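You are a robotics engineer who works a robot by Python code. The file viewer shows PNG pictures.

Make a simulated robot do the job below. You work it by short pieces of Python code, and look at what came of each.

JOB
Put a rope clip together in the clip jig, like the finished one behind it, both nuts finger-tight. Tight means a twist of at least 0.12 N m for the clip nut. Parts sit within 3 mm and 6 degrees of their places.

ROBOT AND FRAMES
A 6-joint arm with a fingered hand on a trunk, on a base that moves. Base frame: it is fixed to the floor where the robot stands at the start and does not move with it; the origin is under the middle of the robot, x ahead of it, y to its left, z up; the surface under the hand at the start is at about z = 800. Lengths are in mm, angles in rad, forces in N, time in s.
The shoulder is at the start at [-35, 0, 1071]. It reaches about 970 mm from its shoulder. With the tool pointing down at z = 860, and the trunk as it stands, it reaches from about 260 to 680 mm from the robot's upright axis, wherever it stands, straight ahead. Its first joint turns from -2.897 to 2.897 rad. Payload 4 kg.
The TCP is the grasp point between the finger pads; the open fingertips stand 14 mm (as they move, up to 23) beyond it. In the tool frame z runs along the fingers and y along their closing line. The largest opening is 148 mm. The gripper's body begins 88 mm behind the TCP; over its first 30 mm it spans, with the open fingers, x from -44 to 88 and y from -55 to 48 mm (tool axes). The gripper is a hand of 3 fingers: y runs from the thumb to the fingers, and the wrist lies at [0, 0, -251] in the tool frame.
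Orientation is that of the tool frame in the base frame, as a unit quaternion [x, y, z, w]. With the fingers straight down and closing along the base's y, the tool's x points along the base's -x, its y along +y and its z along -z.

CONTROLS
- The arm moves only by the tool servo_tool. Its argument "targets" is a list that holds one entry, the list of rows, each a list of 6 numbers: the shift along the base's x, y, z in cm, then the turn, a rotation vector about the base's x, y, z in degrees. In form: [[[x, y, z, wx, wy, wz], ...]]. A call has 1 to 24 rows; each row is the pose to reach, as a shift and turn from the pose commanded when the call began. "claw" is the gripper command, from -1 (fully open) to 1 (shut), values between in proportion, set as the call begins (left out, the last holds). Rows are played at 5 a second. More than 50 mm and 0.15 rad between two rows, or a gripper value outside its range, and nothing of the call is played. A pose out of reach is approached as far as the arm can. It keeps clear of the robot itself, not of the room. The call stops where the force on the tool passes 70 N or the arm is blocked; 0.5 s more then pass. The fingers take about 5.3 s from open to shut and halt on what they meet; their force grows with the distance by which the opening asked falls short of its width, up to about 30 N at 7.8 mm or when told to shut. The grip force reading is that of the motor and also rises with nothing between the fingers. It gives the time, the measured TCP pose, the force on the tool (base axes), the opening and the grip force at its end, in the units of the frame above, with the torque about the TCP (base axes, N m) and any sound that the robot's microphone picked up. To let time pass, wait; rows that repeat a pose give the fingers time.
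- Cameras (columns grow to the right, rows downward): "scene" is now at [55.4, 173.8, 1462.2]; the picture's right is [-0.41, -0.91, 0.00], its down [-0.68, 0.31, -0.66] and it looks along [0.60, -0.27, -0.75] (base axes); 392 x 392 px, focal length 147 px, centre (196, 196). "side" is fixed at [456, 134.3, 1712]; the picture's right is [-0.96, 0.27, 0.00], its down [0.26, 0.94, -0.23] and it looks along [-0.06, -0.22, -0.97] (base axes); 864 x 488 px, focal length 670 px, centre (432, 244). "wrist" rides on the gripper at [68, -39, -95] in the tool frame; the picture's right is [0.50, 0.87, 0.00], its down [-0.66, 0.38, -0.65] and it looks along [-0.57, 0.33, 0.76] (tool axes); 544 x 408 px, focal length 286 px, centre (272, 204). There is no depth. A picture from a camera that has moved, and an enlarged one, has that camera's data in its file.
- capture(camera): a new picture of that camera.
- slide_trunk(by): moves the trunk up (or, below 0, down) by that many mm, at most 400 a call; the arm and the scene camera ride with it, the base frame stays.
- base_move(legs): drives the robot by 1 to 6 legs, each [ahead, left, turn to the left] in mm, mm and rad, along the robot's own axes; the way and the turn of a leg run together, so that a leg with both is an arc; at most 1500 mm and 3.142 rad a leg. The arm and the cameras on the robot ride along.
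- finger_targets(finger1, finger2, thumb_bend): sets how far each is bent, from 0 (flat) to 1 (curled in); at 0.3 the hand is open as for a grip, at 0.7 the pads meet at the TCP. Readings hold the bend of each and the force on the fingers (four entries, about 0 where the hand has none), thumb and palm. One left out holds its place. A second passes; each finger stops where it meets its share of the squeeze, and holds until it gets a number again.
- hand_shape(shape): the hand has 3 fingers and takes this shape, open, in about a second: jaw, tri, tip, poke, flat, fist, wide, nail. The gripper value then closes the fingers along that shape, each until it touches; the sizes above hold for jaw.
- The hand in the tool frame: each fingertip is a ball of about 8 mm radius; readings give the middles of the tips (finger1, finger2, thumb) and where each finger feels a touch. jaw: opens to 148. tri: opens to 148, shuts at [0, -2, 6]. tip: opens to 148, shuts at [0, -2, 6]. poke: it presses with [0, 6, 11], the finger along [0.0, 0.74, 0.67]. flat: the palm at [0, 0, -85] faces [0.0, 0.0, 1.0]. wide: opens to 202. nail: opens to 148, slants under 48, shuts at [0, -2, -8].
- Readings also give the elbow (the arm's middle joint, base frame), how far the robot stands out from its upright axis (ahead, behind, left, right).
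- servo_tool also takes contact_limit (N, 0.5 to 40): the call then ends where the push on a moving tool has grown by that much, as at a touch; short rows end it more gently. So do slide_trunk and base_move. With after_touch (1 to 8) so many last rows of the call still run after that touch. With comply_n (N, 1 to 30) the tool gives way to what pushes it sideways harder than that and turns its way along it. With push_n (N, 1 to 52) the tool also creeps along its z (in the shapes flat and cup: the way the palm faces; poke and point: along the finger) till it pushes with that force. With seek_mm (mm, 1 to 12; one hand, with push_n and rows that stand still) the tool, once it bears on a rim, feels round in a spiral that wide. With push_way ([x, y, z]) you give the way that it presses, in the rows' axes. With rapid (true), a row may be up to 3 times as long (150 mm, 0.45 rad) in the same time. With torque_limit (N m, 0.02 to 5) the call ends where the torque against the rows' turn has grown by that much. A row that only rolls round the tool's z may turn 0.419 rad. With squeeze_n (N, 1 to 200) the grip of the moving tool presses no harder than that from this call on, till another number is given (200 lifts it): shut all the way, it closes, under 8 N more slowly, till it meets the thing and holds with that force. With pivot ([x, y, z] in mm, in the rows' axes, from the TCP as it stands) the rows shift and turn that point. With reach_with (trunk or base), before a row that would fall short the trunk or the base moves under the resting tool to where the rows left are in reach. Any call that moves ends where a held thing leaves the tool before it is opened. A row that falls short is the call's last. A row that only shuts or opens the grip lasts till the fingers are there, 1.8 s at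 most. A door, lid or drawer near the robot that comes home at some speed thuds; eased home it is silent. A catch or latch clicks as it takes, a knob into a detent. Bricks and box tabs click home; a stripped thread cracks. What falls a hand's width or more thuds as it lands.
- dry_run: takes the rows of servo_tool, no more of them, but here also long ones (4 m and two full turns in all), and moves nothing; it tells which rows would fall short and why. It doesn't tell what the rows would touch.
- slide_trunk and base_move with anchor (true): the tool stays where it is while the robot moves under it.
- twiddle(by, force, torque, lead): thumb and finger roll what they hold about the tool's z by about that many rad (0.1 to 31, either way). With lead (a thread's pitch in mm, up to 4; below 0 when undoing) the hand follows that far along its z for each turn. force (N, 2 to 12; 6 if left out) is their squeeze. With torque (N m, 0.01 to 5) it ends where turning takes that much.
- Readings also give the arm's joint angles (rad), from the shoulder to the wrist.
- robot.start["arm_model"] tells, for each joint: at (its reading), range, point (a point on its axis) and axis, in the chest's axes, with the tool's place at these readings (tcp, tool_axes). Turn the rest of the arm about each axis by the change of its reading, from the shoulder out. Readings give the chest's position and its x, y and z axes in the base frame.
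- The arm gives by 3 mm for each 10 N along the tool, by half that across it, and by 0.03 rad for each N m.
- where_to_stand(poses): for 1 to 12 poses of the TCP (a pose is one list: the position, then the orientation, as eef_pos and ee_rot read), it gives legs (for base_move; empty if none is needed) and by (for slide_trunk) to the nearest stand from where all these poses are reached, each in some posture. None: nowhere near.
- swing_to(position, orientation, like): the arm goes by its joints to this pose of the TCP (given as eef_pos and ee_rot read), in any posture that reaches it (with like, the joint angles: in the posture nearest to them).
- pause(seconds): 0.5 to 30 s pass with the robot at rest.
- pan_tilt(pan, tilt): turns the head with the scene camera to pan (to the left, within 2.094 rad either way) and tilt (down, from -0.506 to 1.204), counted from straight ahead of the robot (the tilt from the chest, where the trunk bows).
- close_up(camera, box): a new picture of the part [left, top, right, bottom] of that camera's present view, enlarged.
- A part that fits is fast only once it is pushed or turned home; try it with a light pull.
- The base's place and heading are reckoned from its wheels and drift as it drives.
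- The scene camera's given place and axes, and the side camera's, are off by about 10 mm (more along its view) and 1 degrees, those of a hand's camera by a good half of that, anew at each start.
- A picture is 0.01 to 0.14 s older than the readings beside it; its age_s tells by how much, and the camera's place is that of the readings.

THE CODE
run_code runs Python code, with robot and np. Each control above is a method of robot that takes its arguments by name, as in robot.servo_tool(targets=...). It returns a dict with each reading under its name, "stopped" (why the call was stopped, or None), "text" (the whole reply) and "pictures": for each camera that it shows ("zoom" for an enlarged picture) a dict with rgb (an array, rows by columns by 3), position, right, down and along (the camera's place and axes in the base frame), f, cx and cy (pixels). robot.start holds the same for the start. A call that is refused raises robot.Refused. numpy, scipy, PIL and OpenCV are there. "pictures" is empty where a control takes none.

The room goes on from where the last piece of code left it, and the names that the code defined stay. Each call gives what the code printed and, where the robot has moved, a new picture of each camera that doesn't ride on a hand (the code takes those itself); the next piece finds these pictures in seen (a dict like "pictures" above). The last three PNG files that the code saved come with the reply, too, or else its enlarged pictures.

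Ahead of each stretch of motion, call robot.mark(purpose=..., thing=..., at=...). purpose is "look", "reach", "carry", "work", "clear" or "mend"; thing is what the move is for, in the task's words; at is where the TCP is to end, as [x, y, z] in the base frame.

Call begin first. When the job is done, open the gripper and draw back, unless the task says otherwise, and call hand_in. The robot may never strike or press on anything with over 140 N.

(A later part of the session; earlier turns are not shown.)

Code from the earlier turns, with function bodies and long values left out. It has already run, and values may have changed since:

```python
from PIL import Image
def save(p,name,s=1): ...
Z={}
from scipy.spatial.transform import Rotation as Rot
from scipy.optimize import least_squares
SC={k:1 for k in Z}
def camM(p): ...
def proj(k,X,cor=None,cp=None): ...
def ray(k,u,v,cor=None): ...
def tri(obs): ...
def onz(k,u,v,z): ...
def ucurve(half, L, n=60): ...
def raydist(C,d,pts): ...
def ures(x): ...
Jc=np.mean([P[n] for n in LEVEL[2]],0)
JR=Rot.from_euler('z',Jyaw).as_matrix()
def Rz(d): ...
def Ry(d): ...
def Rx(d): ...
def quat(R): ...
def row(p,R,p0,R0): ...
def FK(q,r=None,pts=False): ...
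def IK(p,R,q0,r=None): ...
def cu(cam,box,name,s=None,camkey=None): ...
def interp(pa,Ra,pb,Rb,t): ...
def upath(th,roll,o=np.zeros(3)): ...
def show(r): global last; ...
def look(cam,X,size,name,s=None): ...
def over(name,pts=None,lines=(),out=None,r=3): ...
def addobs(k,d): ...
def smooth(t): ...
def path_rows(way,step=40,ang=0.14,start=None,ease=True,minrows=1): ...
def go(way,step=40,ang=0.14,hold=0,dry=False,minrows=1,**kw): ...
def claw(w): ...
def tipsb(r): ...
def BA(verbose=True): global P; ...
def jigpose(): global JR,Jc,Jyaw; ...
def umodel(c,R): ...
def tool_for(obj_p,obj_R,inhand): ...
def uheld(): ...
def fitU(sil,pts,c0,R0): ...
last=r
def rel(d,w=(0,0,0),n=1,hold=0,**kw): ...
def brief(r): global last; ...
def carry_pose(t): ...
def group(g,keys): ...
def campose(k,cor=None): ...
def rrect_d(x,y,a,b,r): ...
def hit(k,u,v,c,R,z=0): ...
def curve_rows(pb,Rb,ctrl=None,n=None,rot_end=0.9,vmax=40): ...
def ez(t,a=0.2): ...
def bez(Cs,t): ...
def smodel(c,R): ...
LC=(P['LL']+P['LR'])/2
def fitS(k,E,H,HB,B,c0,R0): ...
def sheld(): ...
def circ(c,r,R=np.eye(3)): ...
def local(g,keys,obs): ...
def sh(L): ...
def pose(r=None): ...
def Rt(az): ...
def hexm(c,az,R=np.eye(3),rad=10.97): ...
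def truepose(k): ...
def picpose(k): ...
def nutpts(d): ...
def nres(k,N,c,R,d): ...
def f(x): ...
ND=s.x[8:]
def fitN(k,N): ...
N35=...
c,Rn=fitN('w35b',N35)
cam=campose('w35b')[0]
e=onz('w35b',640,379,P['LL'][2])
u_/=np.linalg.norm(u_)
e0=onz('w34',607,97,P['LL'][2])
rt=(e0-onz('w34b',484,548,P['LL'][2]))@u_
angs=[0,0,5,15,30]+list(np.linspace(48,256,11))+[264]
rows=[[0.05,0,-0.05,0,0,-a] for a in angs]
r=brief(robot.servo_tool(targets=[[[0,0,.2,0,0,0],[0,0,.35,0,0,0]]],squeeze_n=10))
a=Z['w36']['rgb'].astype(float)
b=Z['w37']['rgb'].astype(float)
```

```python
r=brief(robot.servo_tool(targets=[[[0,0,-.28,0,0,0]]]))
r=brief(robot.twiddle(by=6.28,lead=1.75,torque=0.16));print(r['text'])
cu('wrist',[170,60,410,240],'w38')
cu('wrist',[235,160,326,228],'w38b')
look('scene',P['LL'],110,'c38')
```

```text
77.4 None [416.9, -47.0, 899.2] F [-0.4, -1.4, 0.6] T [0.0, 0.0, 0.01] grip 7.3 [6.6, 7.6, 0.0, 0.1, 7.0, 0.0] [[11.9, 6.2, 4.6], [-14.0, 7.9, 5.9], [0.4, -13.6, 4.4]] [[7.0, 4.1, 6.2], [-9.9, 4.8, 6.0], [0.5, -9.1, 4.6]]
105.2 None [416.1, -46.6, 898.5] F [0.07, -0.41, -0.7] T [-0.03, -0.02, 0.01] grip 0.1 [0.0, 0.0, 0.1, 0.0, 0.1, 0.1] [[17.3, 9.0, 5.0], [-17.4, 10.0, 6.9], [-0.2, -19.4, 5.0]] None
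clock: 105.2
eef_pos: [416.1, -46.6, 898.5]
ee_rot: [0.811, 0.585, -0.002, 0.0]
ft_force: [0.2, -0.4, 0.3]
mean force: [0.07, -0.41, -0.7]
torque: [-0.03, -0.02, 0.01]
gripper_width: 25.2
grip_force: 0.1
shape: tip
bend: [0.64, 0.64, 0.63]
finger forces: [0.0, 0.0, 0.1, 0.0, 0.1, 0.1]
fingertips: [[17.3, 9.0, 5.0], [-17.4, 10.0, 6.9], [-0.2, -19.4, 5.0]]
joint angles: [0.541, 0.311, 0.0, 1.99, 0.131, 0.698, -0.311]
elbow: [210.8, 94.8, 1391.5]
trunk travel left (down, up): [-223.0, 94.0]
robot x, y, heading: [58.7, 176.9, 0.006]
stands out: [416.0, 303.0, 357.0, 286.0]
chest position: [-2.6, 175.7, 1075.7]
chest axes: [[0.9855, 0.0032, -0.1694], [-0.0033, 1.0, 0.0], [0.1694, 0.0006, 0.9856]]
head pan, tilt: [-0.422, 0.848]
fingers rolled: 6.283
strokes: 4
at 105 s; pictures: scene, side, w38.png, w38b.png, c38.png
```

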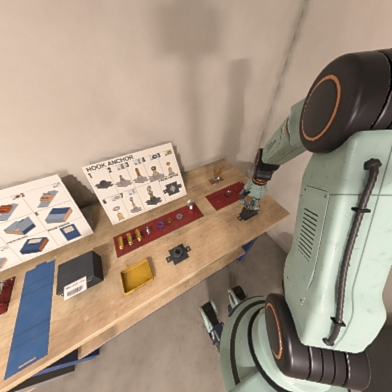

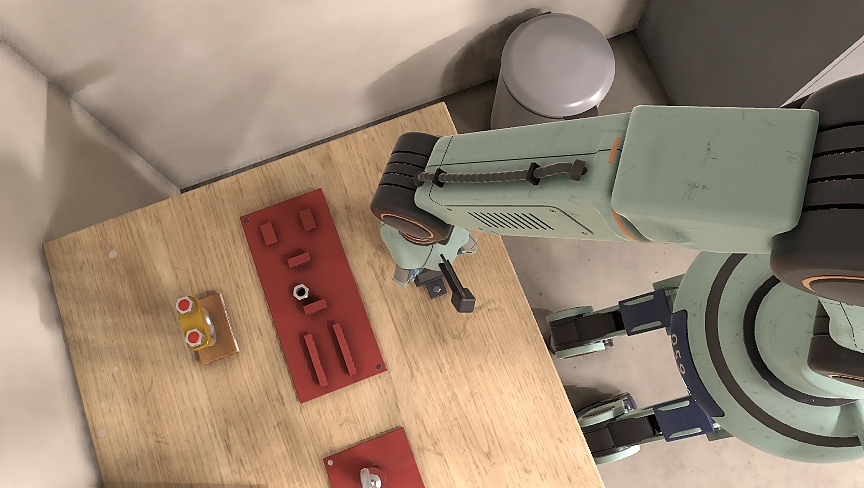

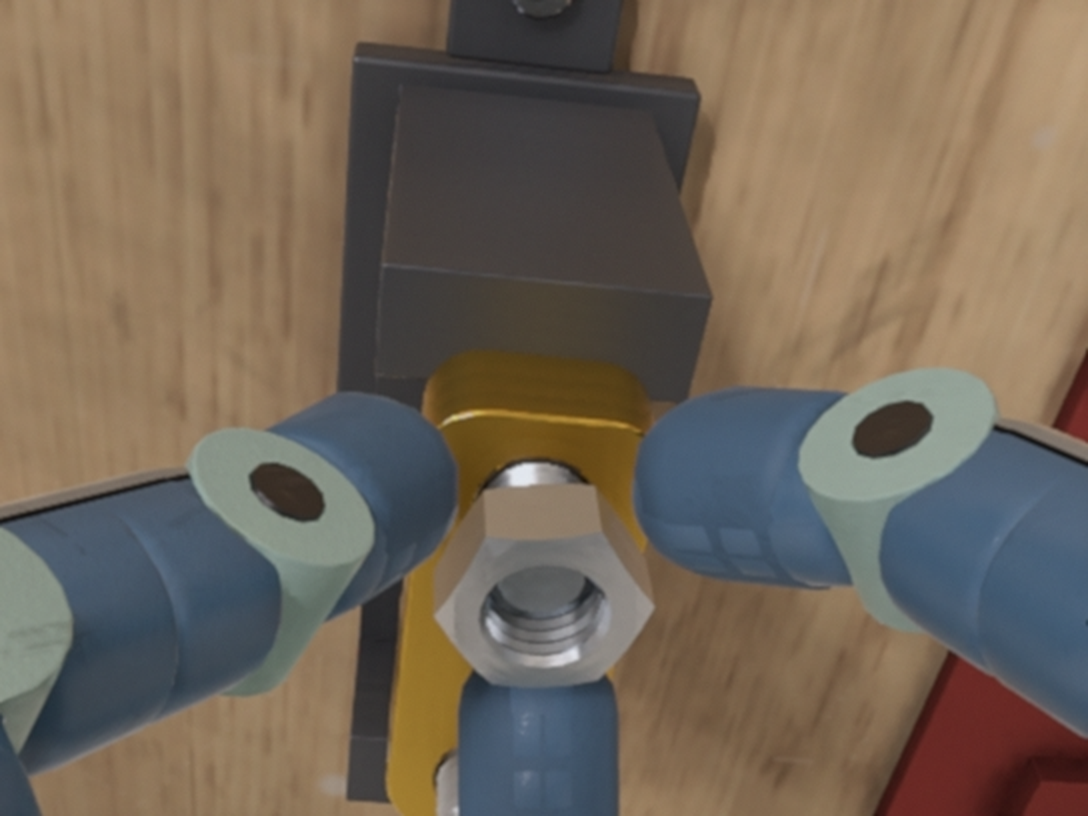

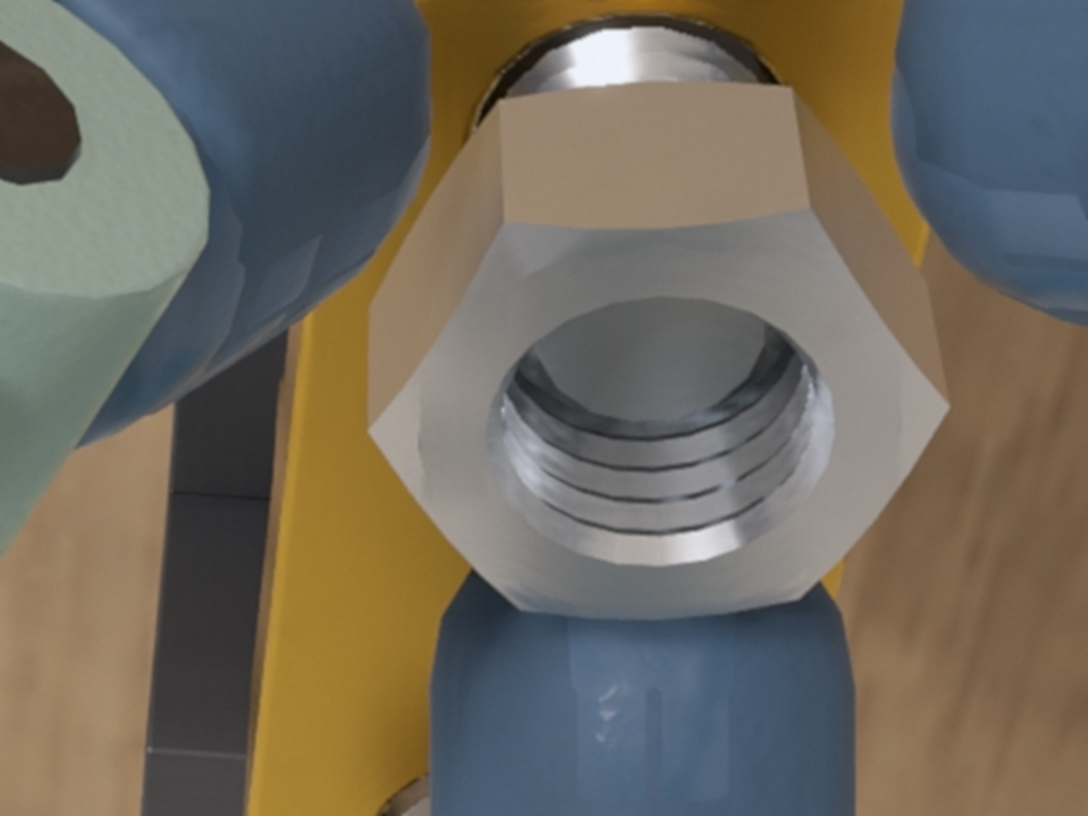

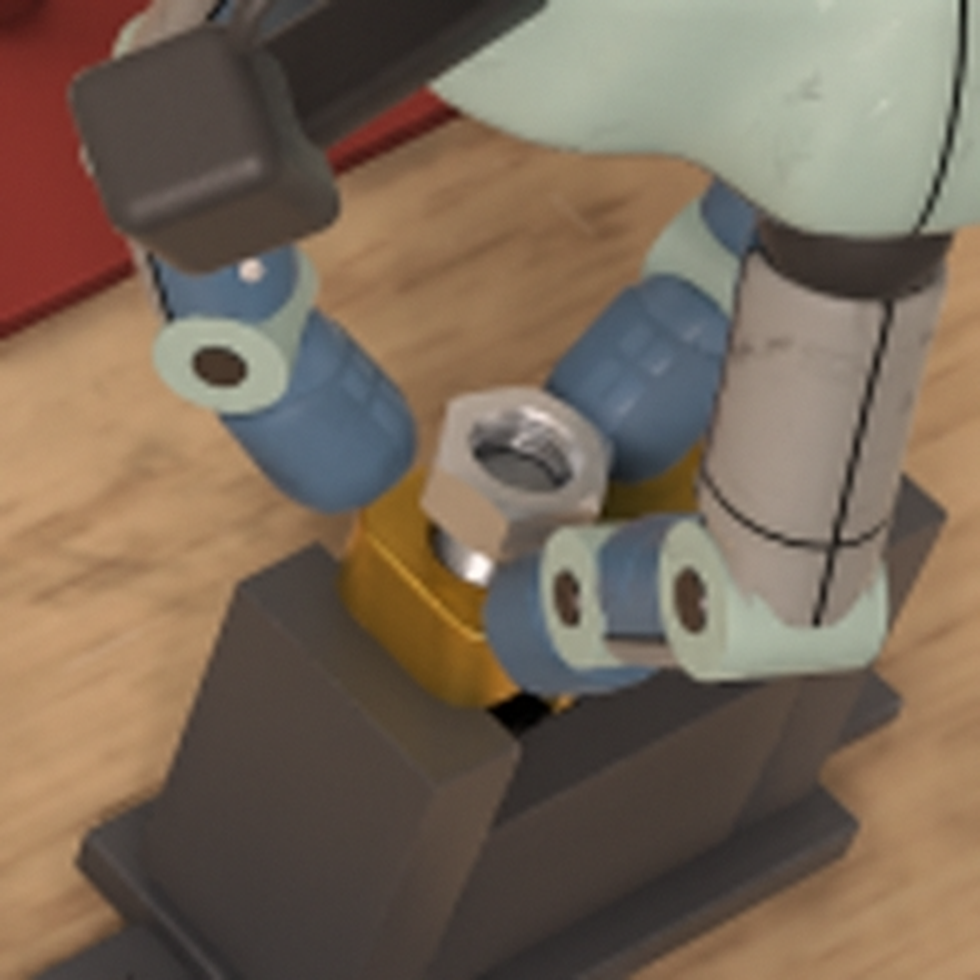

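```python
def toolray(k,u,v):
    p,R=truepose(k);C,d=ray(k,u,v);return (C-p)@R,d@R
def onplane(k,u,v,n,off):
    C,d=toolray(k,u,v);n=np.array(n);return C+d*(off-C@n)/(d@n)
cu('wrist',None,'w38f')
for off in (9,10):
    print(off,'open thumb joint',onplane('w38',287,492,[1,0,0],off),'rim',[np.linalg.norm(onplane('w38',u,v,[1,0,0],off)-onplane('w38',287,492,[1,0,0],off)).round(1) for u,v in [(189,465),(374,530),(335,567),(230,429)]],
      'closed',onplane('w36',336,513,[1,0,0],off))
local('g38',['w38','w38b','w38f'],[('w38','jLon',382,263),('w38','jLof',711,296),('w38','jLin',377,376),('w38','jLif',689,402),('w38','bNL',353,56)])
N38=dict(L=(368,432),R=(950,405),NL=(505,222),NR=(810,209),FL=(522,610),FR=(803,599),NT=(658,228),NB=(648,82),HN=(663,297),CL=(487,432),CR=(835,420),CF=(660,565))
c,Rn=fitN('w38b',N38);print(c,truepose('w38')[0])
X=tri([('c38',520,447),('w38b',661,424)]);print('tri',X,(X-truepose('w38')[0])@truepose('w38')[1])
Xj=tri([('c38',220,367),('w38',892,429)]);print('f1 joint',(Xj-truepose('w38')[0])@truepose('w38')[1])
```

```text
9 open thumb joint [  9.   -30.86 -12.87] rim [np.float64(8.3), np.float64(7.8), np.float64(8.3), np.float64(7.6)] closed [  9.   -25.86 -11.55]
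10 open thumb joint [ 10.   -31.16 -14.4 ] rim [np.float64(8.2), np.float64(7.7), np.float64(8.2), np.float64(7.4)] closed [ 10.   -26.23 -13.09]
g38 [-0.48 -0.89 -1.45] [-0.03 -0.03 -0.05] res 0.21926816583696315
rms 0.04995164917391385 nut in tool [ 0.29 -0.17  0.07] axis in tool (deg) [ 0.53 -0.42] axis base [ 0.34 -0.4 ]
[416.33 -47.46 898.16] [416.39 -47.78 898.23]
tri [415.93 -46.15 900.47] [ 1.4  -0.95 -2.24]
f1 joint [ 36.66   8.69 -10.71]
at 105 s; pictures: w38f.png
```

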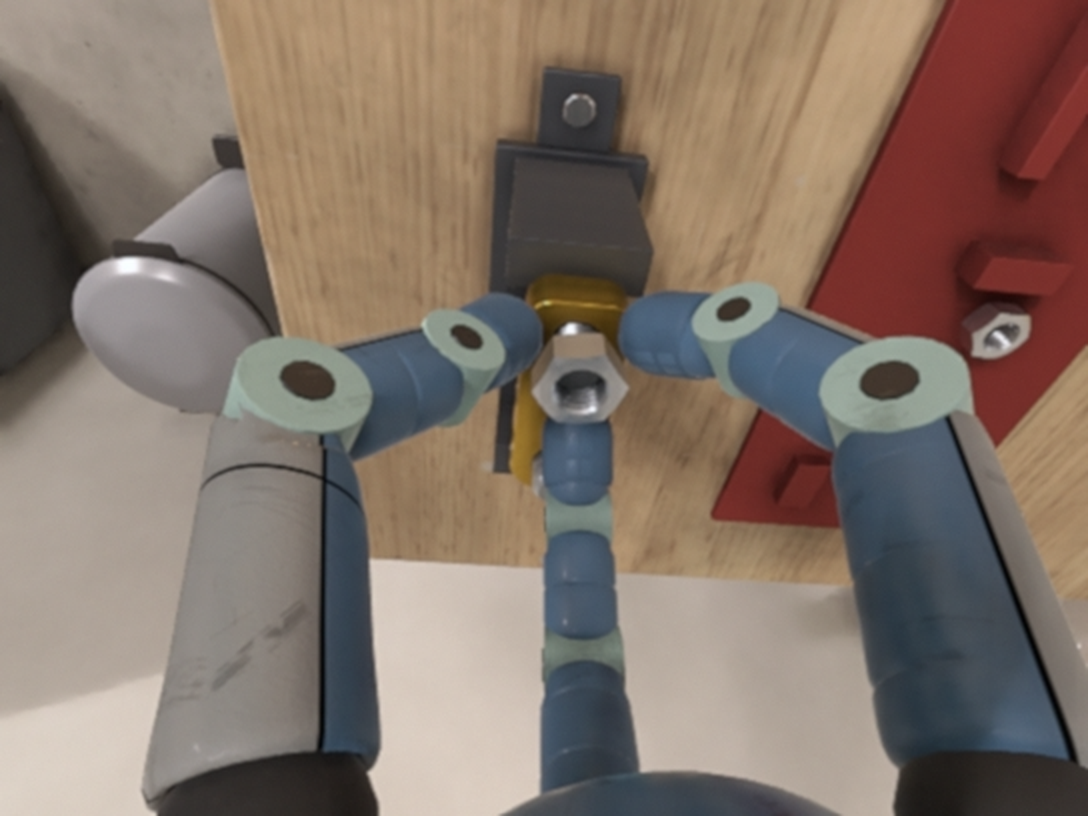

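```python
def roll_rows(deg,dz=0,lift=0,step=23.5,lead=1,dxy=(0,0)):
    """deg>0: clockwise from above"""
    n=int(np.ceil(abs(deg)/step+0.9));w=np.ones(n)
    if n>2: w[0]=0.55;w[-1]=0.55
    s=np.cumsum(w)/w.sum()
    return [[0]*6]*lead+[[dxy[0]*t/10,dxy[1]*t/10,(dz*t+lift*min(1,t/0.1,(1-t)/0.1))/10,0,0,-deg*t] for t in s]
def sb(r):
    global last
    last=r;print(r['clock'],(r['stopped'] or '')[:90],r['eef_pos'],'F',r['ft_force'],'T',r['torque'],'w',r['gripper_width'],[r['finger forces'][i] for i in (0,1,4)],'q6',r['joint angles'][6],[l for l in r['text'].split('\n') if 'sound' in l or 'heard' in l]);return r
r=sb(robot.servo_tool(targets=[roll_rows(-120,lead=0)],claw=claw(25)))
ims=[]
for i in range(2):
    r=sb(robot.servo_tool(targets=[roll_rows(300,dz=-1.4)],claw=1,squeeze_n=8,torque_limit=0.12))
    ims.append(cu('wrist',[235,160,326,228],'wk%d'%i)['rgb'])
    if r['stopped'] or i==1: break
    r=sb(robot.servo_tool(targets=[roll_rows(-300)],claw=claw(25)))
    ims.append(cu('wrist',[235,160,326,228],'wo%d'%i)['rgb'])
```

```text
107.0  [399.8, -47.7, 897.2] F [-41.0, -6.9, -0.1] T [-0.11, 0.58, -1.07] w 25.6 [0.1, 3.4, 42.8] q6 -2.384 []
112.2 stopped in row 15: the torque grew by the amount asked; the commanded pose is now the meas [417.2, -54.6, 897.8] F [-0.8, -4.8, 0.7] T [-0.03, -0.08, 0.13] w 5.5 [12.7, 9.3, 12.0] q6 2.765 []
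at 112 s; pictures: scene, side, wk0.png
```

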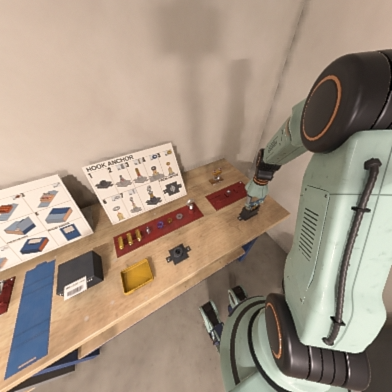

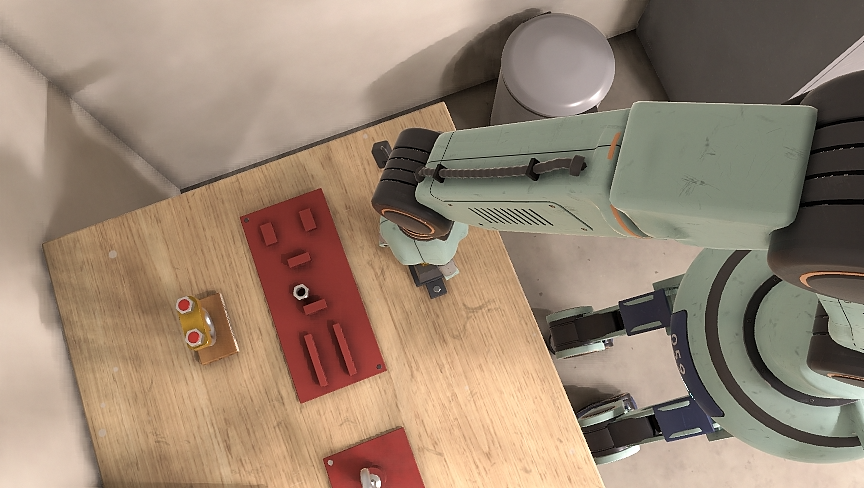

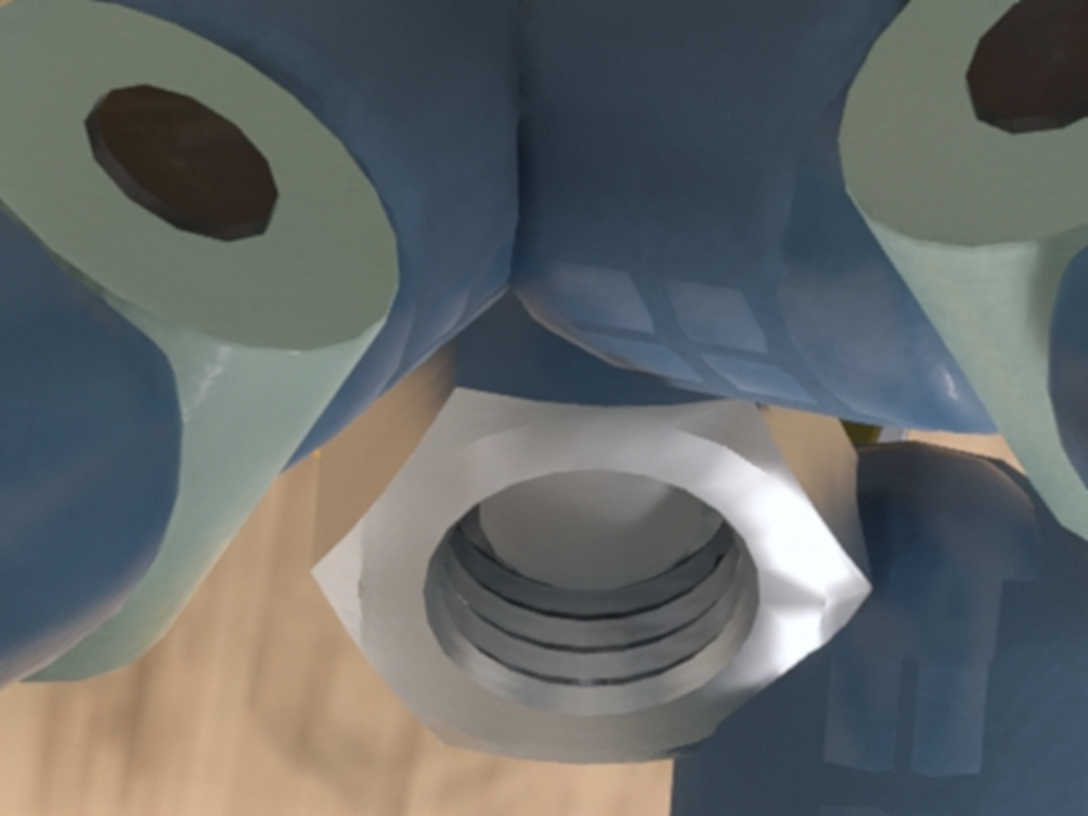

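```python
print(last['text'])
cu('wrist',[120,20,440,260],'w39');over('w39',{n:P[n] for n in P if n[0] in 'jwbL'})
look('scene',LC,130,'c39');over('c39',{n:P[n] for n in P if n[0] in 'jwbL'})
cu('side',[350,215,494,296],'s39');over('s39',{n:P[n] for n in P if n[0] in 'jwbL'})
```

```text
clock: 112.2
eef_pos: [417.2, -54.6, 897.8]
ee_rot: [-0.61, 0.793, -0.009, -0.001]
ft_force: [-0.8, -4.8, 0.7]
torque: [-0.03, -0.08, 0.13]
gripper_width: 5.5
grip_force: 7.6
shape: tip
bend: [0.71, 0.67, 0.69]
finger forces: [12.7, 9.3, 0.1, 0.0, 12.0, 0.0]
fingertips: [[6.3, -2.7, 5.7], [-8.1, 16.7, 3.2], [-0.3, -12.5, 7.6]]
touch: [[2.1, -2.0, 6.6], [-8.5, 11.6, 2.7], [3.3, -12.0, 12.8]]
joint angles: [0.55, 0.314, 0.0, 1.99, 0.126, 0.682, 2.765]
elbow: [212.0, 99.1, 1391.0]
joints allow a turn about the tool's z of: [0.175, -5.76]
trunk travel left (down, up): [-223.0, 93.0]
robot x, y, heading: [58.8, 177.2, 0.006]
stands out: [414.0, 303.0, 356.0, 334.0]
chest position: [-4.4, 175.7, 1076.0]
chest axes: [[0.9856, 0.0037, -0.1693], [-0.0037, 1.0, 0.0005], [0.1693, 0.0001, 0.9856]]
head pan, tilt: [-0.422, 0.848]
stopped in row 15: the torque grew by the amount asked; the commanded pose is now the measured one
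at 112 s; pictures: w39.png, c39.png, s39.png
```

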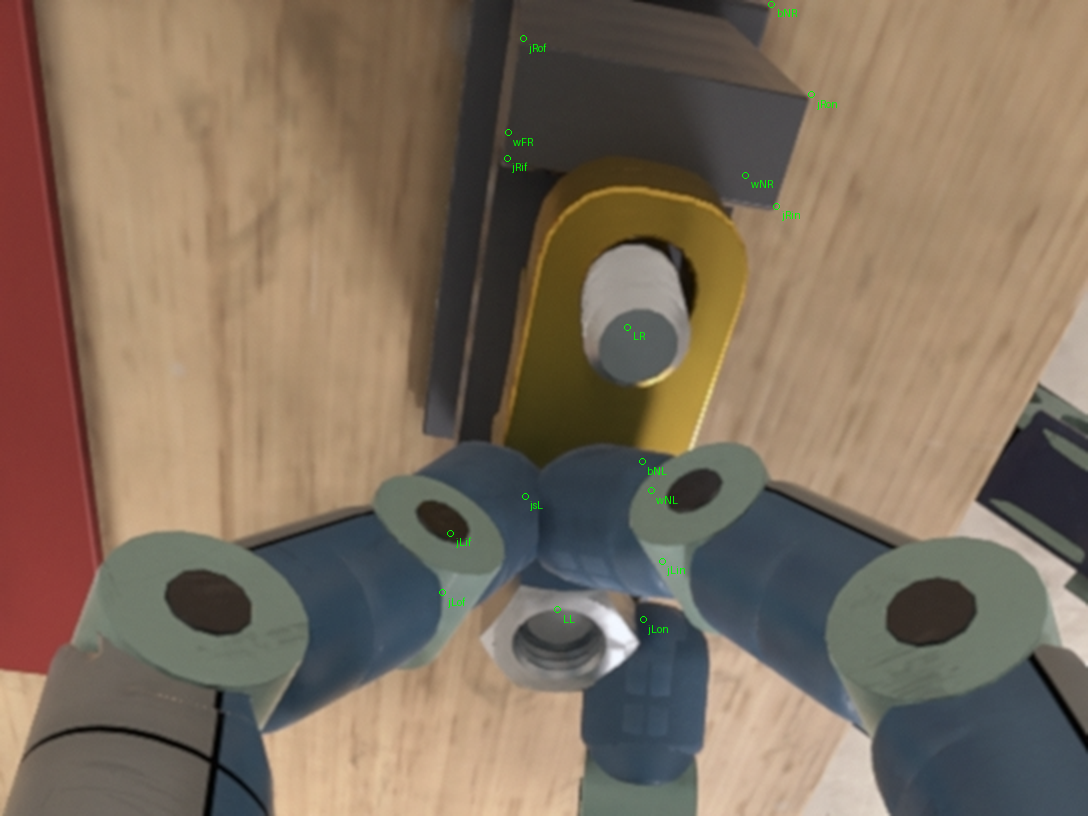

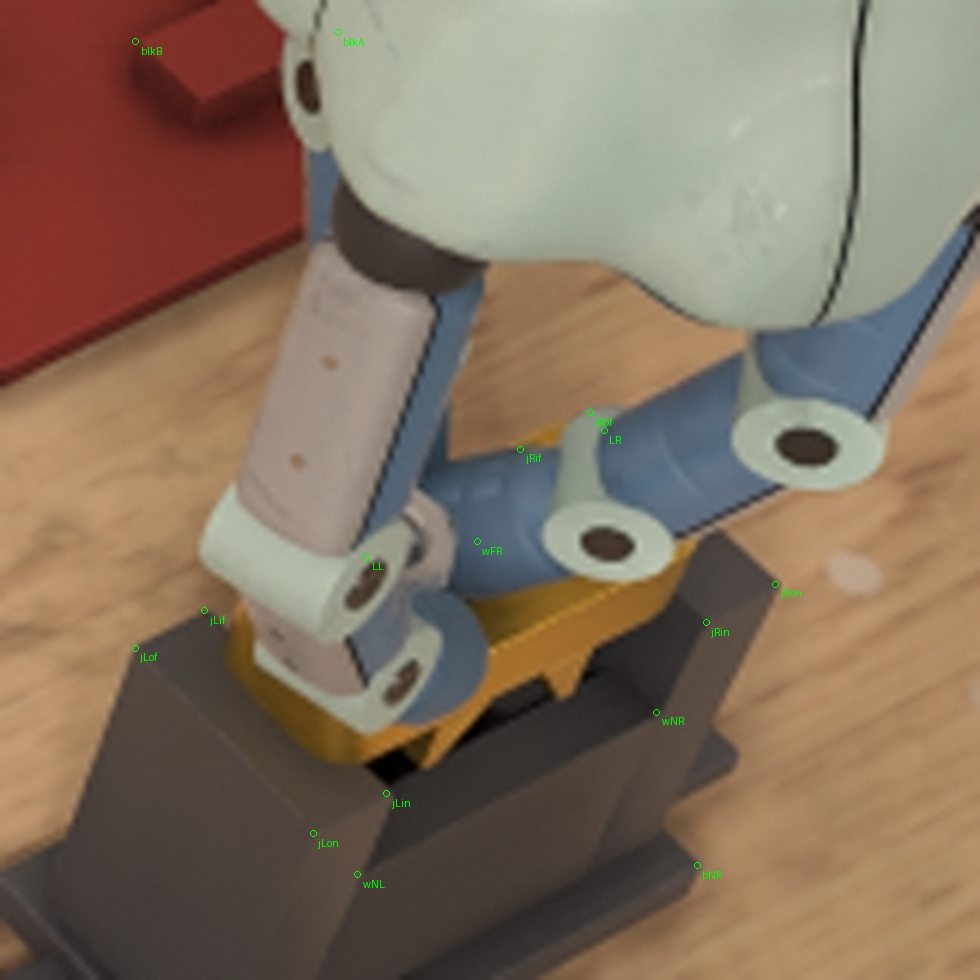

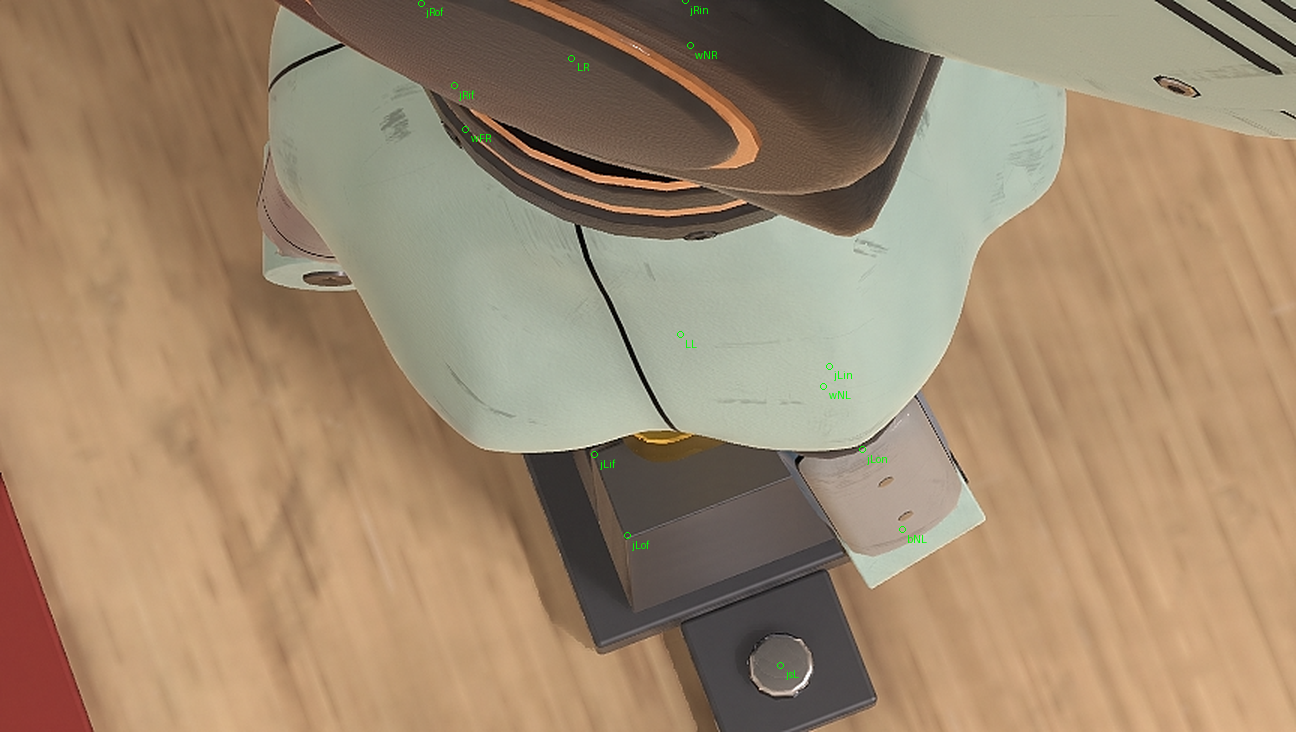

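```python
local('g39',['w39','wk0'],[('w39','jRof',519,42),('w39','jRon',808,97),('w39','jRin',774,210),('w39','jRif',502,165),('w39','bNR',769,7)])
print('true tcp',truepose('w39')[0])
def fitS2(obs,c0):
    def f(x):
        R=Rot.from_rotvec(x[3:6]).as_matrix()@JR;c=x[:3];r=[]
        for k,kind,L in obs:
            for u,v in L:
                h=hit(k,u,v,c,R,-13.5 if kind=='B' else 0)
                r.append(np.hypot(h[0],abs(h[1])-21)-7.1 if kind=='H' else rrect_d(h[0],h[1],12.8,32.8,8.17))
        return np.r_[r,x[3:6]*3]
    s=least_squares(f,np.r_[c0,0,0,0],x_scale=[1,1,1,.02,.02,.02]);print(s.fun.std(),(s.x[:3]-Jc)@JR,np.degrees(s.x[3:])@JR)
fitS2([('w39','E',[(504,440),(520,345),(537,250),(565,205),(630,186),(695,200),(738,235),(748,275),(722,365),(697,443)]),('w39','H',[(640,235),(697,283),(680,250),(600,250)]),('w39','B',[(570,170),(625,155),(690,169)])],Jc+[0,0,13.5])
fitS2([('w38','E',[(450,417),(490,408),(550,416),(620,423),(643,435),(395,700),(388,780)]),('w38','H',[(535,455),(495,468),(575,466)]),('w38','B',[(440,366),(480,350),(545,355),(610,365),(640,385)])],Jc+[0,0,13.5])
X=tri([('c38',352,450),('w38',718,478)]);print('f1 ball',X,62/SC['c38']/Z['c38']['f']*((X-Z['c38']['position'])@Z['c38']['along']))
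print('leg R top',onz('w39',638,343,892))
Nk=dict(L=(311,571),R=(873,586),NL=(456,387),NR=(757,402),FL=(441,744),HN=(603,470),CL=(424,590),CR=(760,595),CF=(585,716))
c,Rn=fitN('wk0',Nk);print(c)
over('c38',{n:P[n] for n in P if n[0] in 'jwbL'},smodel(Jc+JR@np.array([0.8,1,13.5]),JR))
over('c36',{n:P[n] for n in P if n[0] in 'jwbL'},smodel(Jc+JR@np.array([0.8,1,13.5]),JR))
```

```text
g39 [-0.38 -0.39 -0.57] [-0.03  0.02 -0.03] res 0.1262686065132699
true tcp [417.26 -53.59 896.57]
0.201416484916938 [-0.31  0.98 13.52] [-0.71  4.91 -0.17]
0.12704140253948443 [-0.26  6.04 24.69] [-3.54 -1.12  0.98]
f1 ball [432.22 -37.16 885.98] 7.660579965027948
leg R top [419.75 -87.78 892.  ]
rms 0.07665936106511921 nut in tool [-6.37  1.72 -1.  ] axis in tool (deg) [ 2.4  -0.08] axis base [0.21 3.14]
[417.22 -46.97 897.47]
at 112 s; pictures: c38.png, c36.png
```

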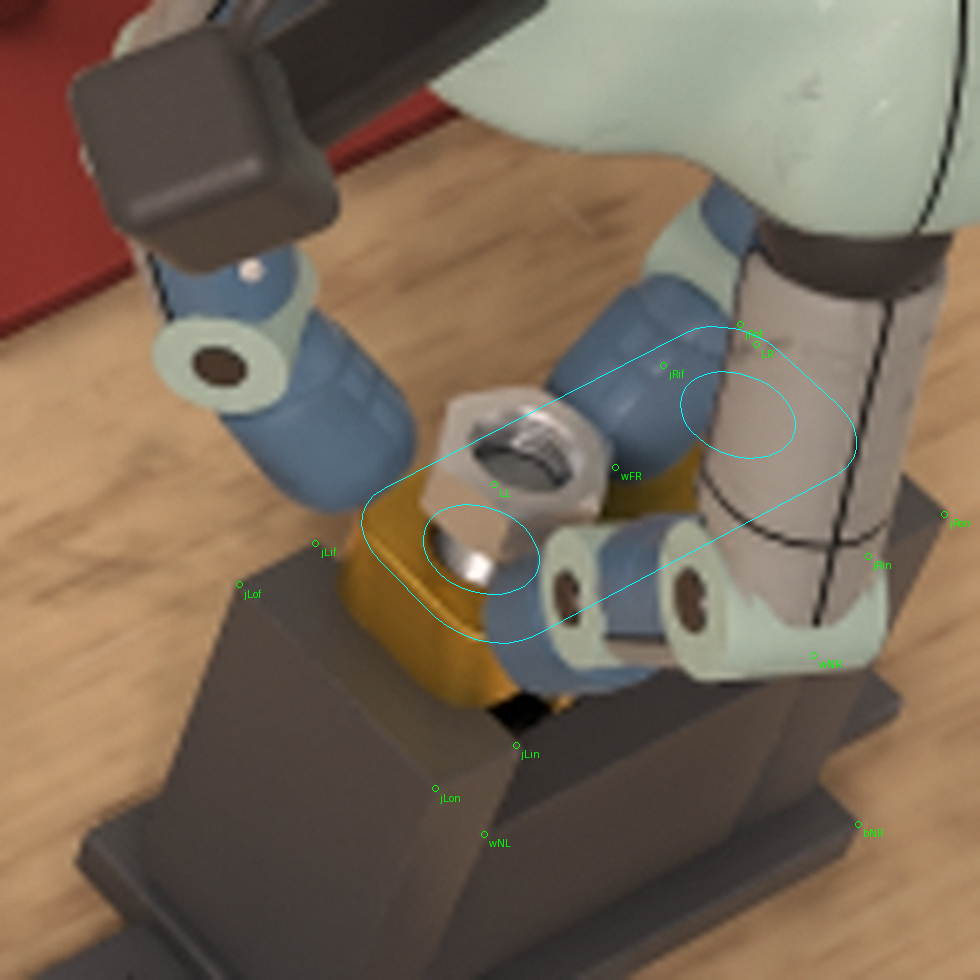

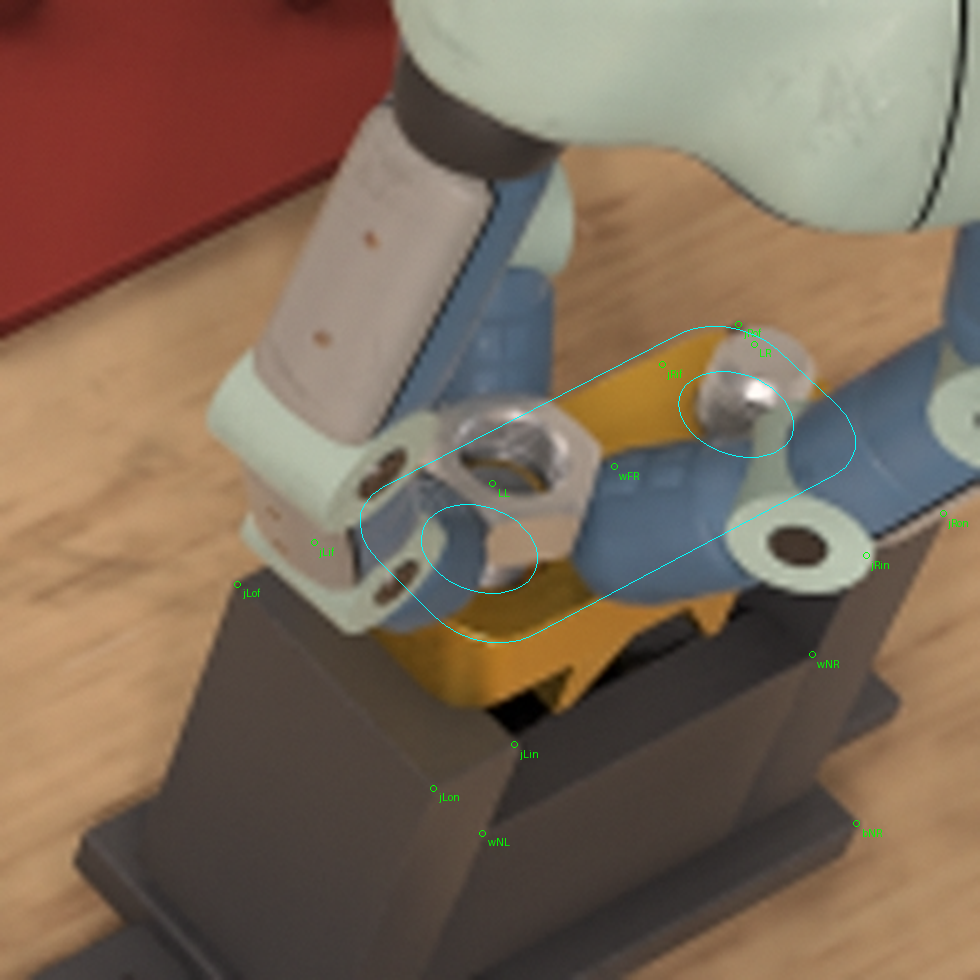

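```python
def thumb_az(R): return np.degrees(np.arctan2(-R[1,1],-R[0,1]))
robot.mark(purpose='mend',thing='clip nut',at=[416.3,-47.6,902])
p,R=truepose('w39');az=thumb_az(R);w=Rot.from_matrix(Rt(az)@R.T).as_rotvec(degrees=True);d=np.r_[np.array([416.3,-47.6])-p[:2],5.0];print(az,w,d)
rows=[[0]*6,list(d*[.3,.3,.6]/10)+list(w*.4),list(d/10)+list(w)]
r=sb(robot.servo_tool(targets=[rows],claw=claw(28)));print(r['fingertips'],r['ee_rot'])
cu('wrist',[120,20,440,260],'w40');over('w40',{n:P[n] for n in P if n[0] in 'jwbL'})
cu('wrist',[235,150,326,218],'w40b')
look('scene',LC,130,'c40');over('c40',dict(zip('12t',tipsb(last))))
```

```text
-14.886085000660294 [0.8  0.33 0.  ] [-0.96  5.99  5.  ]
114.6  [415.9, -46.6, 901.2] F [-0.5, 1.1, -0.6] T [0.0, -0.03, -0.04] w 28.2 [0.1, 0.0, 0.1] q6 2.772 []
[[20.5, 10.9, 5.0], [-18.2, 11.1, 6.0], [-0.3, -21.8, 6.4]] [-0.604, 0.797, 0.002, 0.002]
at 115 s; pictures: scene, side, w40.png, w40b.png, c40.png
```

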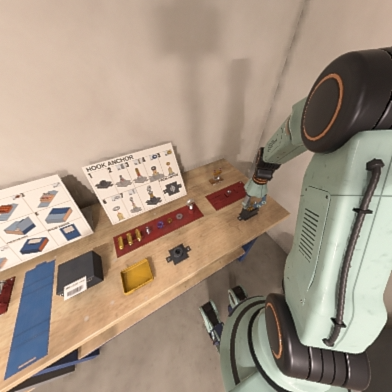

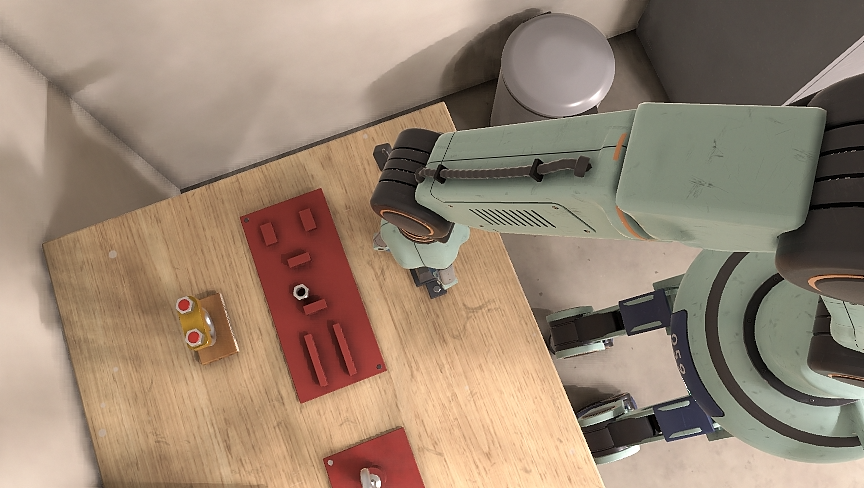

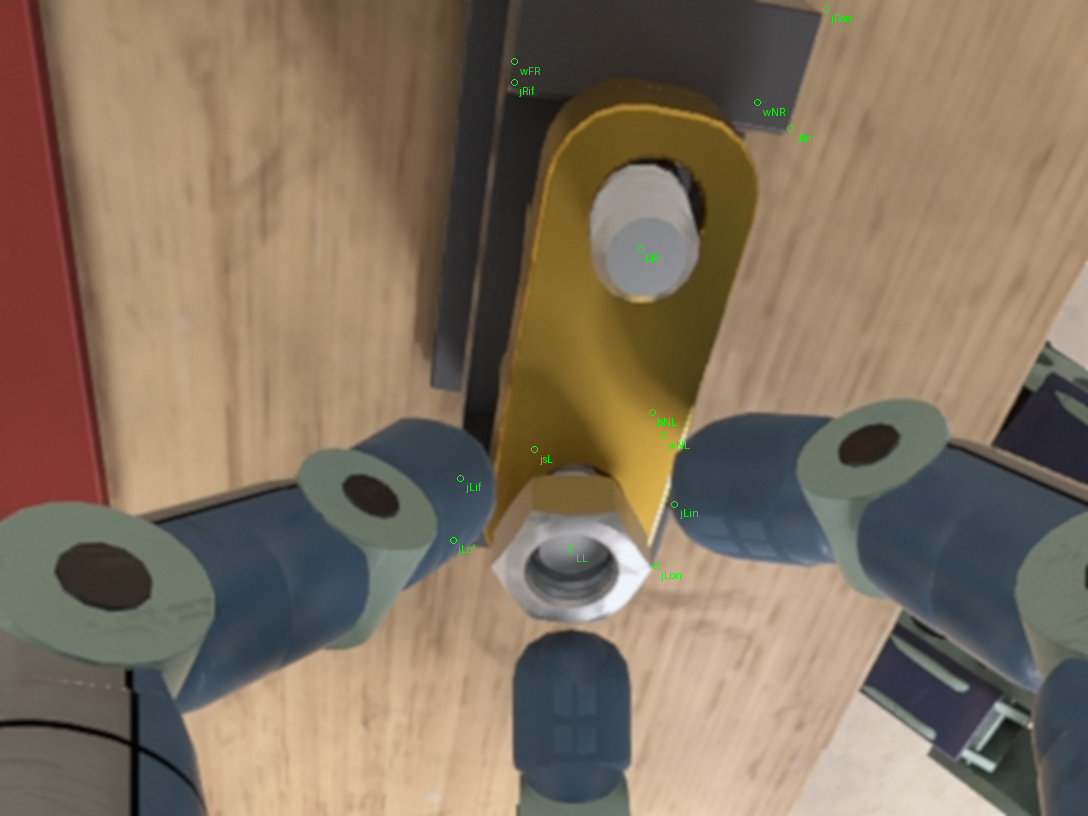

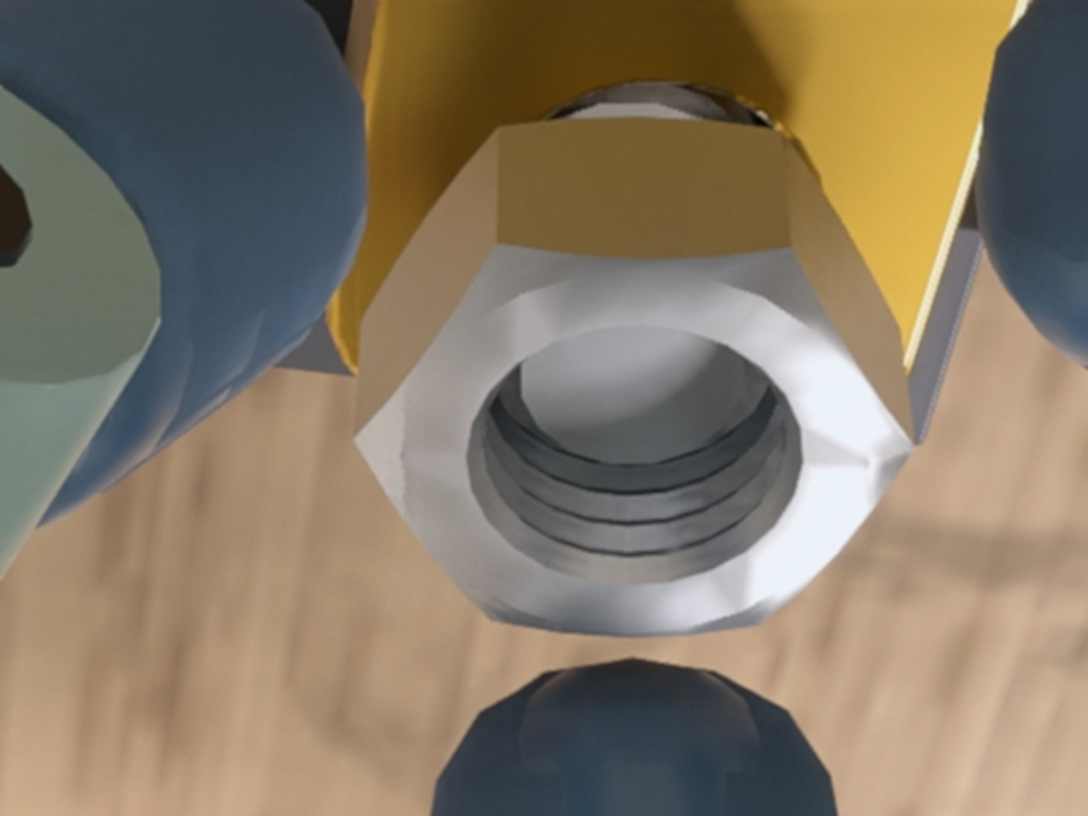

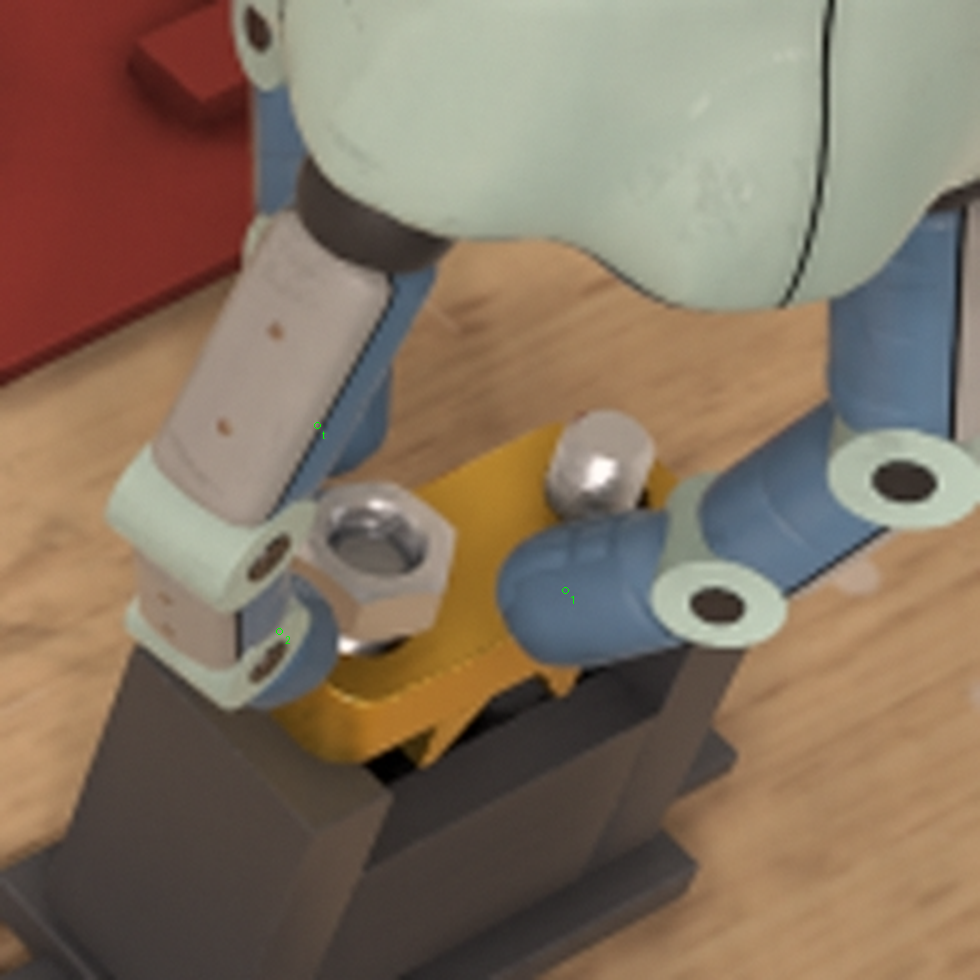

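```python
r=sb(robot.servo_tool(targets=[roll_rows(-300,lead=0,lift=1.5)],contact_limit=4))
if not r['stopped']:
    cu('wrist',[120,20,440,260],'w41')
    r=brief(robot.servo_tool(targets=[[[0,0,-z/10,0,0,0] for z in (1.5,2.5,3.3,4.1,4.9,5.7,6.5,7.3,8.1,9,10)]],contact_limit=1.8))
cu('wrist',[120,20,440,260],'w42');over('w42',{n:P[n] for n in P if n[0] in 'jwbL'})
look('scene',LC,130,'c42');over('c42',dict(zip('12t',tipsb(last))))
```

```text
117.9  [416.5, -45.7, 900.8] F [0.4, -0.6, -0.6] T [0.02, -0.03, 0.01] w 28.1 [0.0, 0.0, 0.0] q6 -2.482 []
119.8 stopped in row 7: the force on the tool changed by as much as was asked; the commanded pose now lies on the row's line, as far along as the tool got [415.9, -47.1, 897.6] F [0.4, -0.9, 0.4] T [-0.04, -0.02, 0.01] grip 0.0 [0.0, 0.0, 0.0, 0.1, 0.5, 0.0] [[20.5, 10.9, 5.0], [-18.2, 11.1, 6.0], [-0.3, -21.8, 6.4]] [None, None, [3.4, -24.4, 15.0]]
at 120 s; pictures: scene, side, w41.png, w42.png, c42.png
```

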